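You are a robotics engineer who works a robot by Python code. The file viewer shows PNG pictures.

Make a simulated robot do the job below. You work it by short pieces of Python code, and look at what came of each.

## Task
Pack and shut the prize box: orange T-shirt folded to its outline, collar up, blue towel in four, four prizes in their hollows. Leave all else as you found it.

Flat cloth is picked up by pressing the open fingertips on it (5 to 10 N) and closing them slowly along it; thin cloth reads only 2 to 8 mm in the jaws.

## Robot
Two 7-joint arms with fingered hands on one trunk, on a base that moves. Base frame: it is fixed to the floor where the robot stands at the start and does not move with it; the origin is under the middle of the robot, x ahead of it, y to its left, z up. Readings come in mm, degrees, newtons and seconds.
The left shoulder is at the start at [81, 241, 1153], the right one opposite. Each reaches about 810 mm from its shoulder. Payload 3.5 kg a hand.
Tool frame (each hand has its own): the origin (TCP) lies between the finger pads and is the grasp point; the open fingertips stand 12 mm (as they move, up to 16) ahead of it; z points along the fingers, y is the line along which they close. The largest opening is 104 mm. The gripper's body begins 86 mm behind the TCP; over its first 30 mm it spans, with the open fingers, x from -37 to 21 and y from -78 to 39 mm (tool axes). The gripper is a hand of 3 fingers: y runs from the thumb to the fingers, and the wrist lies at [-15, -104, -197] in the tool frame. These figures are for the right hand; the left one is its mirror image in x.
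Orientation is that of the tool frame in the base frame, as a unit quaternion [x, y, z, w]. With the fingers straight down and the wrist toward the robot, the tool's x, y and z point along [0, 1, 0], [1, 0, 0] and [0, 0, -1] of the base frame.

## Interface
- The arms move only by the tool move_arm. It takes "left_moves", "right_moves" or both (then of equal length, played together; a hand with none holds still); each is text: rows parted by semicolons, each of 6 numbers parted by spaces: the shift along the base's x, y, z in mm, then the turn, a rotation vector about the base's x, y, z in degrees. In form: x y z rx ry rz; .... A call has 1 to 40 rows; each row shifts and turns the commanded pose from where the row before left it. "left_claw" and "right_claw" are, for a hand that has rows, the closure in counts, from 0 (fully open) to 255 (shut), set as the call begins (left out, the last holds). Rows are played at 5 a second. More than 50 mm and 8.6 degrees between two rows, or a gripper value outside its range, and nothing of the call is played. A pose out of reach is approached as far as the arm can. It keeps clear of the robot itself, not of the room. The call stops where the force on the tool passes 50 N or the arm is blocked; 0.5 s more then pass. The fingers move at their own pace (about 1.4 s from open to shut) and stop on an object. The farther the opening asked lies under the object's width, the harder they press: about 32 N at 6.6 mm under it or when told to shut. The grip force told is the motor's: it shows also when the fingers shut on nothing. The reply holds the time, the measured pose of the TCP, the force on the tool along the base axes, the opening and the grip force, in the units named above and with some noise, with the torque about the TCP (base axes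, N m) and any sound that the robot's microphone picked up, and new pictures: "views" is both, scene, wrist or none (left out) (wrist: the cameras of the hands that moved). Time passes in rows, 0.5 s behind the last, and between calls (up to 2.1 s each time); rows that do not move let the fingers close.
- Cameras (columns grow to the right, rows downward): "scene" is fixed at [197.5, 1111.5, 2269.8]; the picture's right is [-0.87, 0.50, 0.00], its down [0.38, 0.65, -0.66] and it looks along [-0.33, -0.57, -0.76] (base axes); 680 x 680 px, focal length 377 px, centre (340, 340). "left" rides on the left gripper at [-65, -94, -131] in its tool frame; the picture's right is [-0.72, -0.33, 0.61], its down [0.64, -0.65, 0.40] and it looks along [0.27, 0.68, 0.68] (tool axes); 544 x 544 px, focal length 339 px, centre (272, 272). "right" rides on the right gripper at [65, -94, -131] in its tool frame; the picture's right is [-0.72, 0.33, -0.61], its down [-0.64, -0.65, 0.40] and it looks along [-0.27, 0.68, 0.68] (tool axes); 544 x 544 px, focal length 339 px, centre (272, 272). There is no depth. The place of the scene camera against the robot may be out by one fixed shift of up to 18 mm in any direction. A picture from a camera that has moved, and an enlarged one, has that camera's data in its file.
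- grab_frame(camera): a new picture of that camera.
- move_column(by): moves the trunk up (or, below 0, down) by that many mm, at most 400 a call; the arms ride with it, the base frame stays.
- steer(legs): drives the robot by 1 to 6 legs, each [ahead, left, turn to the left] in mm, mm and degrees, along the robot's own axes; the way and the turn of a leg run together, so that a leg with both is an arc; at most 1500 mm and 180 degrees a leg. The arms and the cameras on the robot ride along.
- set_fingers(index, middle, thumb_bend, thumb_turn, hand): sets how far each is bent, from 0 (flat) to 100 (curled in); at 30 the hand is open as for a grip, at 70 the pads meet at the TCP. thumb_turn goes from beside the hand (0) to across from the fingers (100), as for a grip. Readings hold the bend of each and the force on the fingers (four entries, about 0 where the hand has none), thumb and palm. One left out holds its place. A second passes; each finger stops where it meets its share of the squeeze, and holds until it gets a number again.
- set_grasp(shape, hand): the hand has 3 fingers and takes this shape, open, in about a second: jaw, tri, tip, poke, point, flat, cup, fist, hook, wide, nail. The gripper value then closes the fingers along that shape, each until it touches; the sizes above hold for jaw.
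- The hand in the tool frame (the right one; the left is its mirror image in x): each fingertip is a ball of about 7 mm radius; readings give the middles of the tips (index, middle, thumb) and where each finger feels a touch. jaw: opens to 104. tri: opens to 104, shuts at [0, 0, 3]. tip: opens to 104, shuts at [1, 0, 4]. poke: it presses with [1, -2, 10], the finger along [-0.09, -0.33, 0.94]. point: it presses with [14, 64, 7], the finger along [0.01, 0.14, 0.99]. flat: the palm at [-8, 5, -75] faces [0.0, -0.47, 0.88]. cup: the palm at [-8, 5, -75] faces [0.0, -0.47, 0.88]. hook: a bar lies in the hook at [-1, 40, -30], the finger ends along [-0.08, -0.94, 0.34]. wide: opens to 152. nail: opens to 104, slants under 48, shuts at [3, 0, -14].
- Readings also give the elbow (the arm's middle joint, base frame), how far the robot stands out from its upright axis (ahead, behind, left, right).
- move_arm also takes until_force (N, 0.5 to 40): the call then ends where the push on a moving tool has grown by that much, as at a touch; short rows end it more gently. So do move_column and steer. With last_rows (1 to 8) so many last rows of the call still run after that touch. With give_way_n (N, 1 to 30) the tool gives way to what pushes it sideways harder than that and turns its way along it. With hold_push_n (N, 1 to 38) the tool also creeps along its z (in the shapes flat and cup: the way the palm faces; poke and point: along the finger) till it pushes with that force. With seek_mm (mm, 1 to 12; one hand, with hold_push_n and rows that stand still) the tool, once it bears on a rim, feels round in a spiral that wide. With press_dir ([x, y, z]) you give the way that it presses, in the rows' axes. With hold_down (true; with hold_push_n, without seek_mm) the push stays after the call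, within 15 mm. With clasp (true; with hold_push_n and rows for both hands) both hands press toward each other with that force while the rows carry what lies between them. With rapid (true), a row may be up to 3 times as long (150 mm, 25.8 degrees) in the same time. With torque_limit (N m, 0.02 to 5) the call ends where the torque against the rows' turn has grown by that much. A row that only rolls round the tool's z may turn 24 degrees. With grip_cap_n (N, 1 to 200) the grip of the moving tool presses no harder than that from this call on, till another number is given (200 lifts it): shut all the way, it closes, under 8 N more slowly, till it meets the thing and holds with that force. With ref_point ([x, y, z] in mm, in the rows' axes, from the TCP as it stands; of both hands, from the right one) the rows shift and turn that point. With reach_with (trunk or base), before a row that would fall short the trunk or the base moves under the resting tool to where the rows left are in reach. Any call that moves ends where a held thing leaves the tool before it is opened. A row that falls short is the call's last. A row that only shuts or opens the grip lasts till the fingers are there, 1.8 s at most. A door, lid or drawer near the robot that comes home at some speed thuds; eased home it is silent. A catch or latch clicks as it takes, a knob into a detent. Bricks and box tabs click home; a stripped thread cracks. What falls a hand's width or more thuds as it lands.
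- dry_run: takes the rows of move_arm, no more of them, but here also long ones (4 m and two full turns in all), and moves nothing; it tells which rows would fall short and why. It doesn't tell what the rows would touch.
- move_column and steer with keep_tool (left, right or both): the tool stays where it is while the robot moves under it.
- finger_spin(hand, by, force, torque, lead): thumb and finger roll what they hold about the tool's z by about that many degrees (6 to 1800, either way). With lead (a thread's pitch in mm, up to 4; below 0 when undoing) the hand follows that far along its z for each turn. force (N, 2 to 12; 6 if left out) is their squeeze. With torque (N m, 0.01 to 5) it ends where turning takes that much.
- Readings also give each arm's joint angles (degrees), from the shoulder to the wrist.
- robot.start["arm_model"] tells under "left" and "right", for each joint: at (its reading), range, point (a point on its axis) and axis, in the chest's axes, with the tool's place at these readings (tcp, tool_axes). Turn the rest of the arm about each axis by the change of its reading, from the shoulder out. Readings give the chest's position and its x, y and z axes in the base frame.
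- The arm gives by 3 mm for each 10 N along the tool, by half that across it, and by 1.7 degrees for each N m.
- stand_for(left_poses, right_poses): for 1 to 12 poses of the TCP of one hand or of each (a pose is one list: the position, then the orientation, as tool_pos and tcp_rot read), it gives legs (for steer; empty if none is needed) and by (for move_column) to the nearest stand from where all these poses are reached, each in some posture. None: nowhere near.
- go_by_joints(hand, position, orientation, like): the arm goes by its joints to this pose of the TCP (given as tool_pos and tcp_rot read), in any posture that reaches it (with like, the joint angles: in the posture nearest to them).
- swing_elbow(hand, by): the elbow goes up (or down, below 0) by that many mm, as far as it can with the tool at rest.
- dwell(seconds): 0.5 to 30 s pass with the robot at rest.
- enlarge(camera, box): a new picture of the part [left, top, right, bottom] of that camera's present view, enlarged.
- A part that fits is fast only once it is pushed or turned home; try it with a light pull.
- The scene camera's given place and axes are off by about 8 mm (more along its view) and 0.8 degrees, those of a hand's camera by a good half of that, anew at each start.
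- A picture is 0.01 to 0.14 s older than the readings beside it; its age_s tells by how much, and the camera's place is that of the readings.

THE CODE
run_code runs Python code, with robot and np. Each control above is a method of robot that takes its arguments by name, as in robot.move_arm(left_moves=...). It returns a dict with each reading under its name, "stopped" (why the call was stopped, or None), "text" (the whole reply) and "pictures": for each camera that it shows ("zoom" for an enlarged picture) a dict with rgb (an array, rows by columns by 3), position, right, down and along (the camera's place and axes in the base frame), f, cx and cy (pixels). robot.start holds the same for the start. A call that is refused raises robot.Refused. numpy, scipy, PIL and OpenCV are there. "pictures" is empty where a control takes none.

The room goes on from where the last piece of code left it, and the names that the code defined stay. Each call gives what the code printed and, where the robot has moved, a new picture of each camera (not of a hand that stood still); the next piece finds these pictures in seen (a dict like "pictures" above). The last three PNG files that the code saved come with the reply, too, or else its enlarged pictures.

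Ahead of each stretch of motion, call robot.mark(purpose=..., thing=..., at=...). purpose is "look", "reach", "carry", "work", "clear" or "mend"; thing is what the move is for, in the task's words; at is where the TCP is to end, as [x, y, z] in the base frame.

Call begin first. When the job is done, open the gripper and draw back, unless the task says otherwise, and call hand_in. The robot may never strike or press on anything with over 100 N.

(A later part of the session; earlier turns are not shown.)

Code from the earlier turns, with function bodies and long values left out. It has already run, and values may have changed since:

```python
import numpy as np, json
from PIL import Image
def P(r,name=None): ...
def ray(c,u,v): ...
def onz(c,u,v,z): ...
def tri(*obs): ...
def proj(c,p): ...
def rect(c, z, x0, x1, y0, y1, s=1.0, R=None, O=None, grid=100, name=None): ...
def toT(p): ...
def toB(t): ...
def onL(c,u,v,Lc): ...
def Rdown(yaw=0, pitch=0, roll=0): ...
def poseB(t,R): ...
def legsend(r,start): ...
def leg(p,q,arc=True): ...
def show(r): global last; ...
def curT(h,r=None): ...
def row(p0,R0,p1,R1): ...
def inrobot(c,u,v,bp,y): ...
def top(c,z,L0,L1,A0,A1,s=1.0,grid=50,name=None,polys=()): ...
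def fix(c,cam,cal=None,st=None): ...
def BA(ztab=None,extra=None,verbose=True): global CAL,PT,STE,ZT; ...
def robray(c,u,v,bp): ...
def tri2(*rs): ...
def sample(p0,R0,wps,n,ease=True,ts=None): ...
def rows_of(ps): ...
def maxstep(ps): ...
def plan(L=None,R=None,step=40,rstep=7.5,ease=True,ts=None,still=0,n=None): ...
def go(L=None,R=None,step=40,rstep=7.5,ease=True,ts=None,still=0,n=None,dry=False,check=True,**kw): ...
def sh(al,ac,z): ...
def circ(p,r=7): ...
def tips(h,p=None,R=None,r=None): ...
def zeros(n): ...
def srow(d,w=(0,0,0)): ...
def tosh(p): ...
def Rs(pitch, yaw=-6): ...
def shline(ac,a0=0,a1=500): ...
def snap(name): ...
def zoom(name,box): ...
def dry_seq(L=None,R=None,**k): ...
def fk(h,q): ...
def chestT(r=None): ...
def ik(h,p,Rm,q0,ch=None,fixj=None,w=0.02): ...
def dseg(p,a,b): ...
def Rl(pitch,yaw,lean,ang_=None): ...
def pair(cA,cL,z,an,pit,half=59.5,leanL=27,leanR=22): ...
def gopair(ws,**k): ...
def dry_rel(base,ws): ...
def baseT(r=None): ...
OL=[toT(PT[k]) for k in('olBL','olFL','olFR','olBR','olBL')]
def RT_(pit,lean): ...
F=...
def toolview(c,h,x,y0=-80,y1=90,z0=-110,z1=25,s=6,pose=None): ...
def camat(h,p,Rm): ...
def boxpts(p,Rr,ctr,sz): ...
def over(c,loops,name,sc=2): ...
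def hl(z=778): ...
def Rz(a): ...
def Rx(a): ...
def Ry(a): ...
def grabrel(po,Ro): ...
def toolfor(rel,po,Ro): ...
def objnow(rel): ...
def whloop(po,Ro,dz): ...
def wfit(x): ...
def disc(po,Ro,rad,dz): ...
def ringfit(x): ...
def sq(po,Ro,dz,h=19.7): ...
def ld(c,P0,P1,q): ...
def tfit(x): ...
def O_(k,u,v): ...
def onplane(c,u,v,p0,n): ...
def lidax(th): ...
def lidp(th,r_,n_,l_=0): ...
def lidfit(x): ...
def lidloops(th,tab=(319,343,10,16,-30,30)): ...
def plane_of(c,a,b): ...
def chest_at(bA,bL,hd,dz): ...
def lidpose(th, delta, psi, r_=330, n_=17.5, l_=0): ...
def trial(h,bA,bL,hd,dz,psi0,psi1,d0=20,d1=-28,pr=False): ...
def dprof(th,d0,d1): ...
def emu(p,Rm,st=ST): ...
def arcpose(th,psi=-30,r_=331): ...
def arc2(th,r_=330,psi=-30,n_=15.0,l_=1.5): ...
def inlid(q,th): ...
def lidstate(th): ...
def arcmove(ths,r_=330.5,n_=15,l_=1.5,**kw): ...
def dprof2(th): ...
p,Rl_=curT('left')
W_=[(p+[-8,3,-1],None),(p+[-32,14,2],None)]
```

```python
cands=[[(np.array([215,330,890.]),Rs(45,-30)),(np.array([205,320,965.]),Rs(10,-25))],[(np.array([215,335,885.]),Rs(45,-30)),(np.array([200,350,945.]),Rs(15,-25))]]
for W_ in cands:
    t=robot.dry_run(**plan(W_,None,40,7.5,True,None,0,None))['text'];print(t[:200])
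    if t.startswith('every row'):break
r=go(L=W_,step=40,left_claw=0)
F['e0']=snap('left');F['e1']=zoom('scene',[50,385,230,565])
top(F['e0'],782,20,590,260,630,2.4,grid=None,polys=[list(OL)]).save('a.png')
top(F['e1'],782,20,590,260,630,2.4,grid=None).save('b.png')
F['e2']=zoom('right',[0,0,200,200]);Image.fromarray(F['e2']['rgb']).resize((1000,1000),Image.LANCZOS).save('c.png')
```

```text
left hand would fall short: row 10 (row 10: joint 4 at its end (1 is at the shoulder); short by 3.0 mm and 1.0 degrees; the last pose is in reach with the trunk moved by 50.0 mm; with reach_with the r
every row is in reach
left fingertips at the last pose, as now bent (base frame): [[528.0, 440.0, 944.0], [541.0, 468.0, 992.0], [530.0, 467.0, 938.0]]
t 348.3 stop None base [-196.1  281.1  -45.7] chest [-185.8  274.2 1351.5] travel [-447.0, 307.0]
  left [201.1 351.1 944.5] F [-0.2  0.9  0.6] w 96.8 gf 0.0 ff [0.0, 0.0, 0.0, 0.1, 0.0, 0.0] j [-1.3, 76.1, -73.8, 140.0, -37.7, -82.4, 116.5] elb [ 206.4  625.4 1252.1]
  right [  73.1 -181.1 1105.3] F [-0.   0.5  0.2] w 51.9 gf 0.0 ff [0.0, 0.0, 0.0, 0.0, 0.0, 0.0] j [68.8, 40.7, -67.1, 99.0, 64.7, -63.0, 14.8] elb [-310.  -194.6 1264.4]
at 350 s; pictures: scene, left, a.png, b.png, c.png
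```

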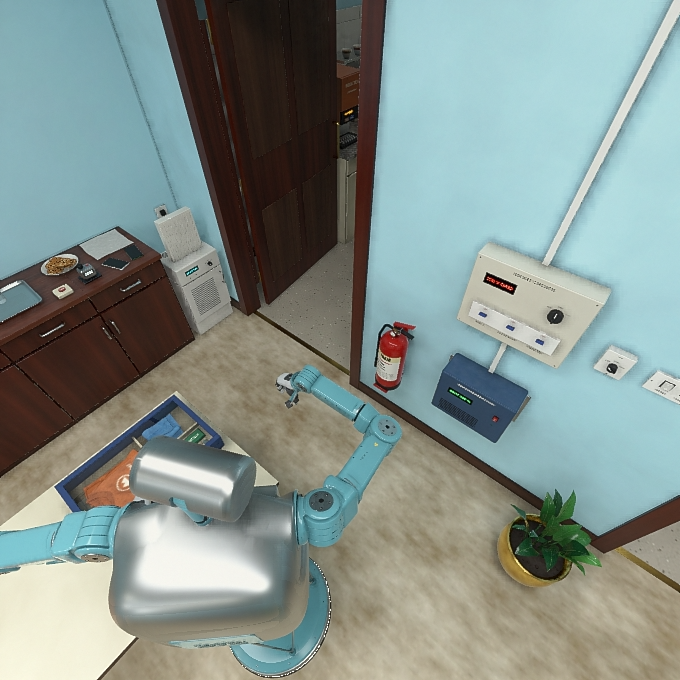

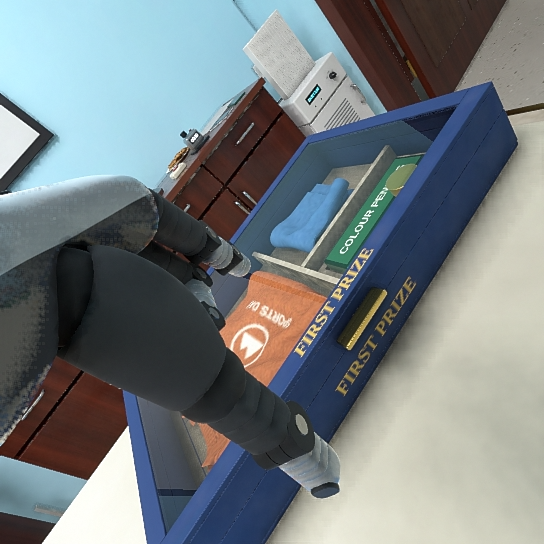

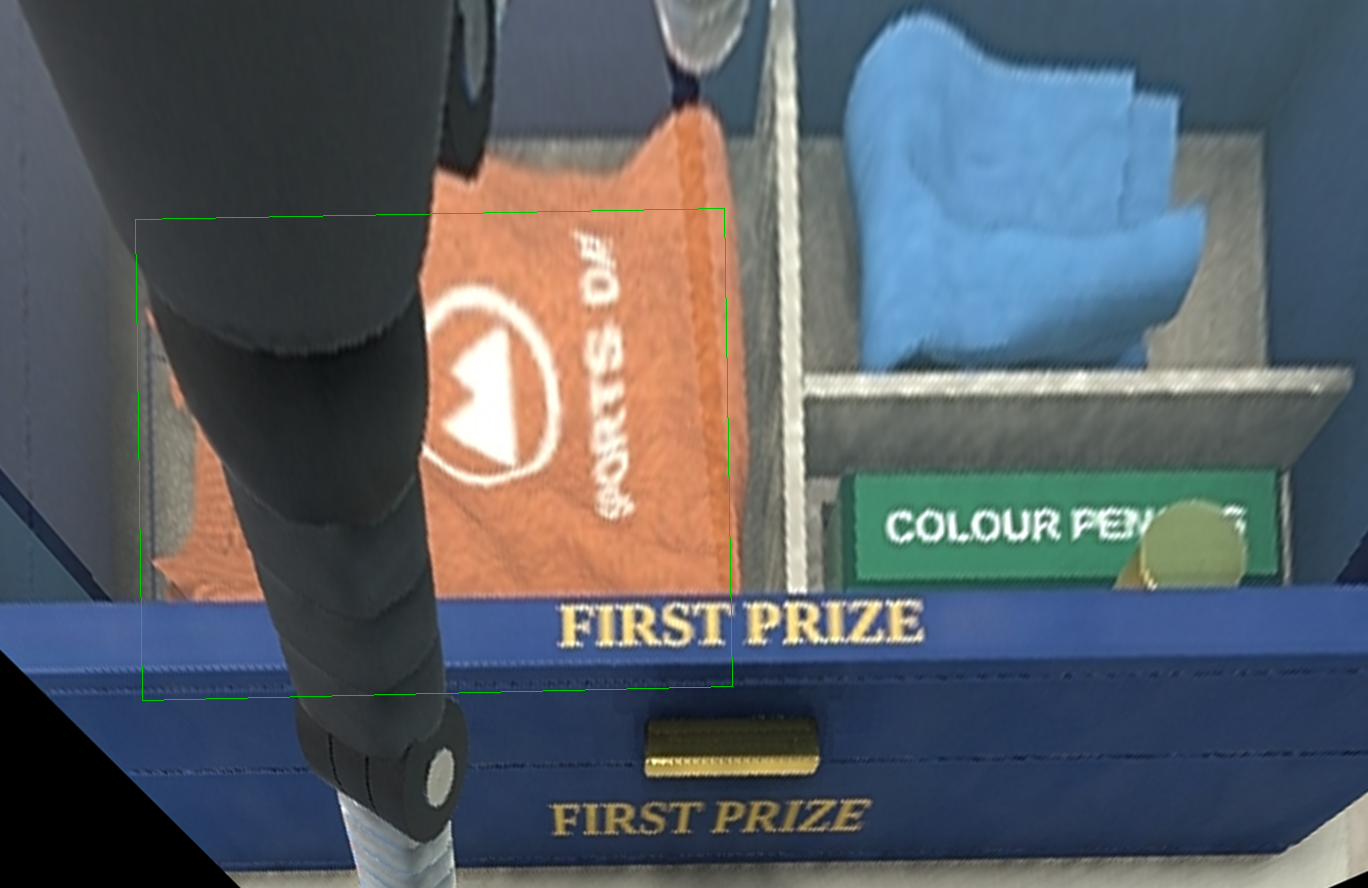

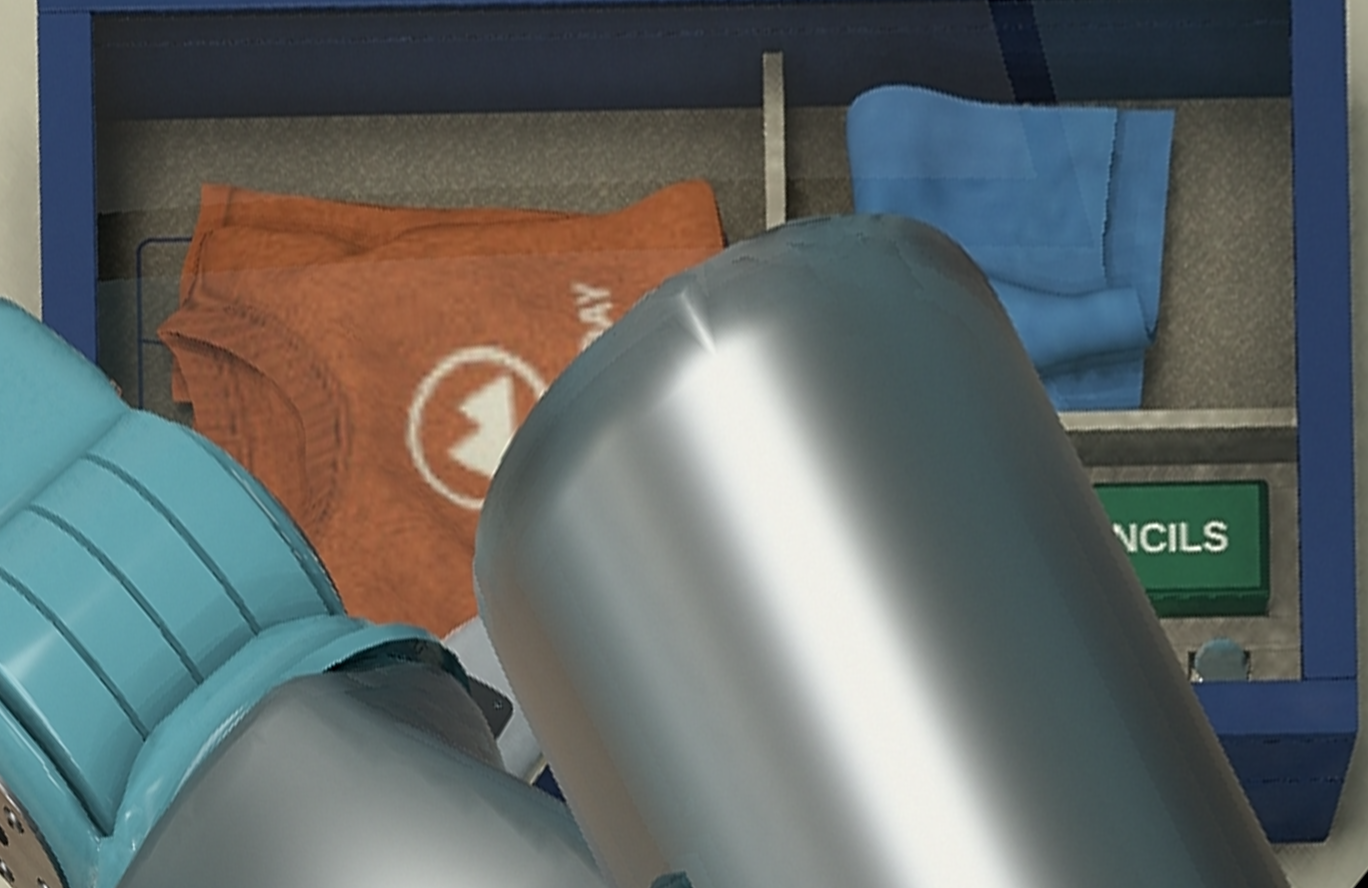

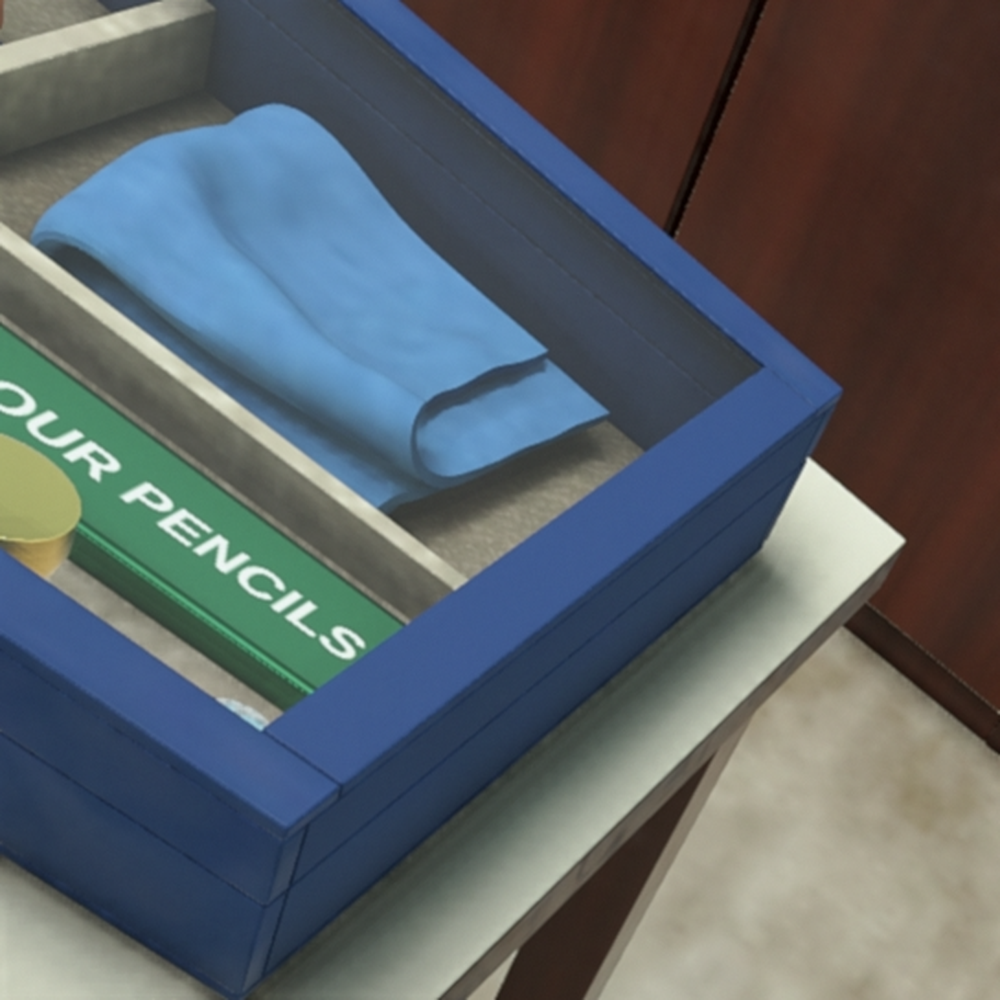

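Request:
hand_in()

```text
Handed in.
```

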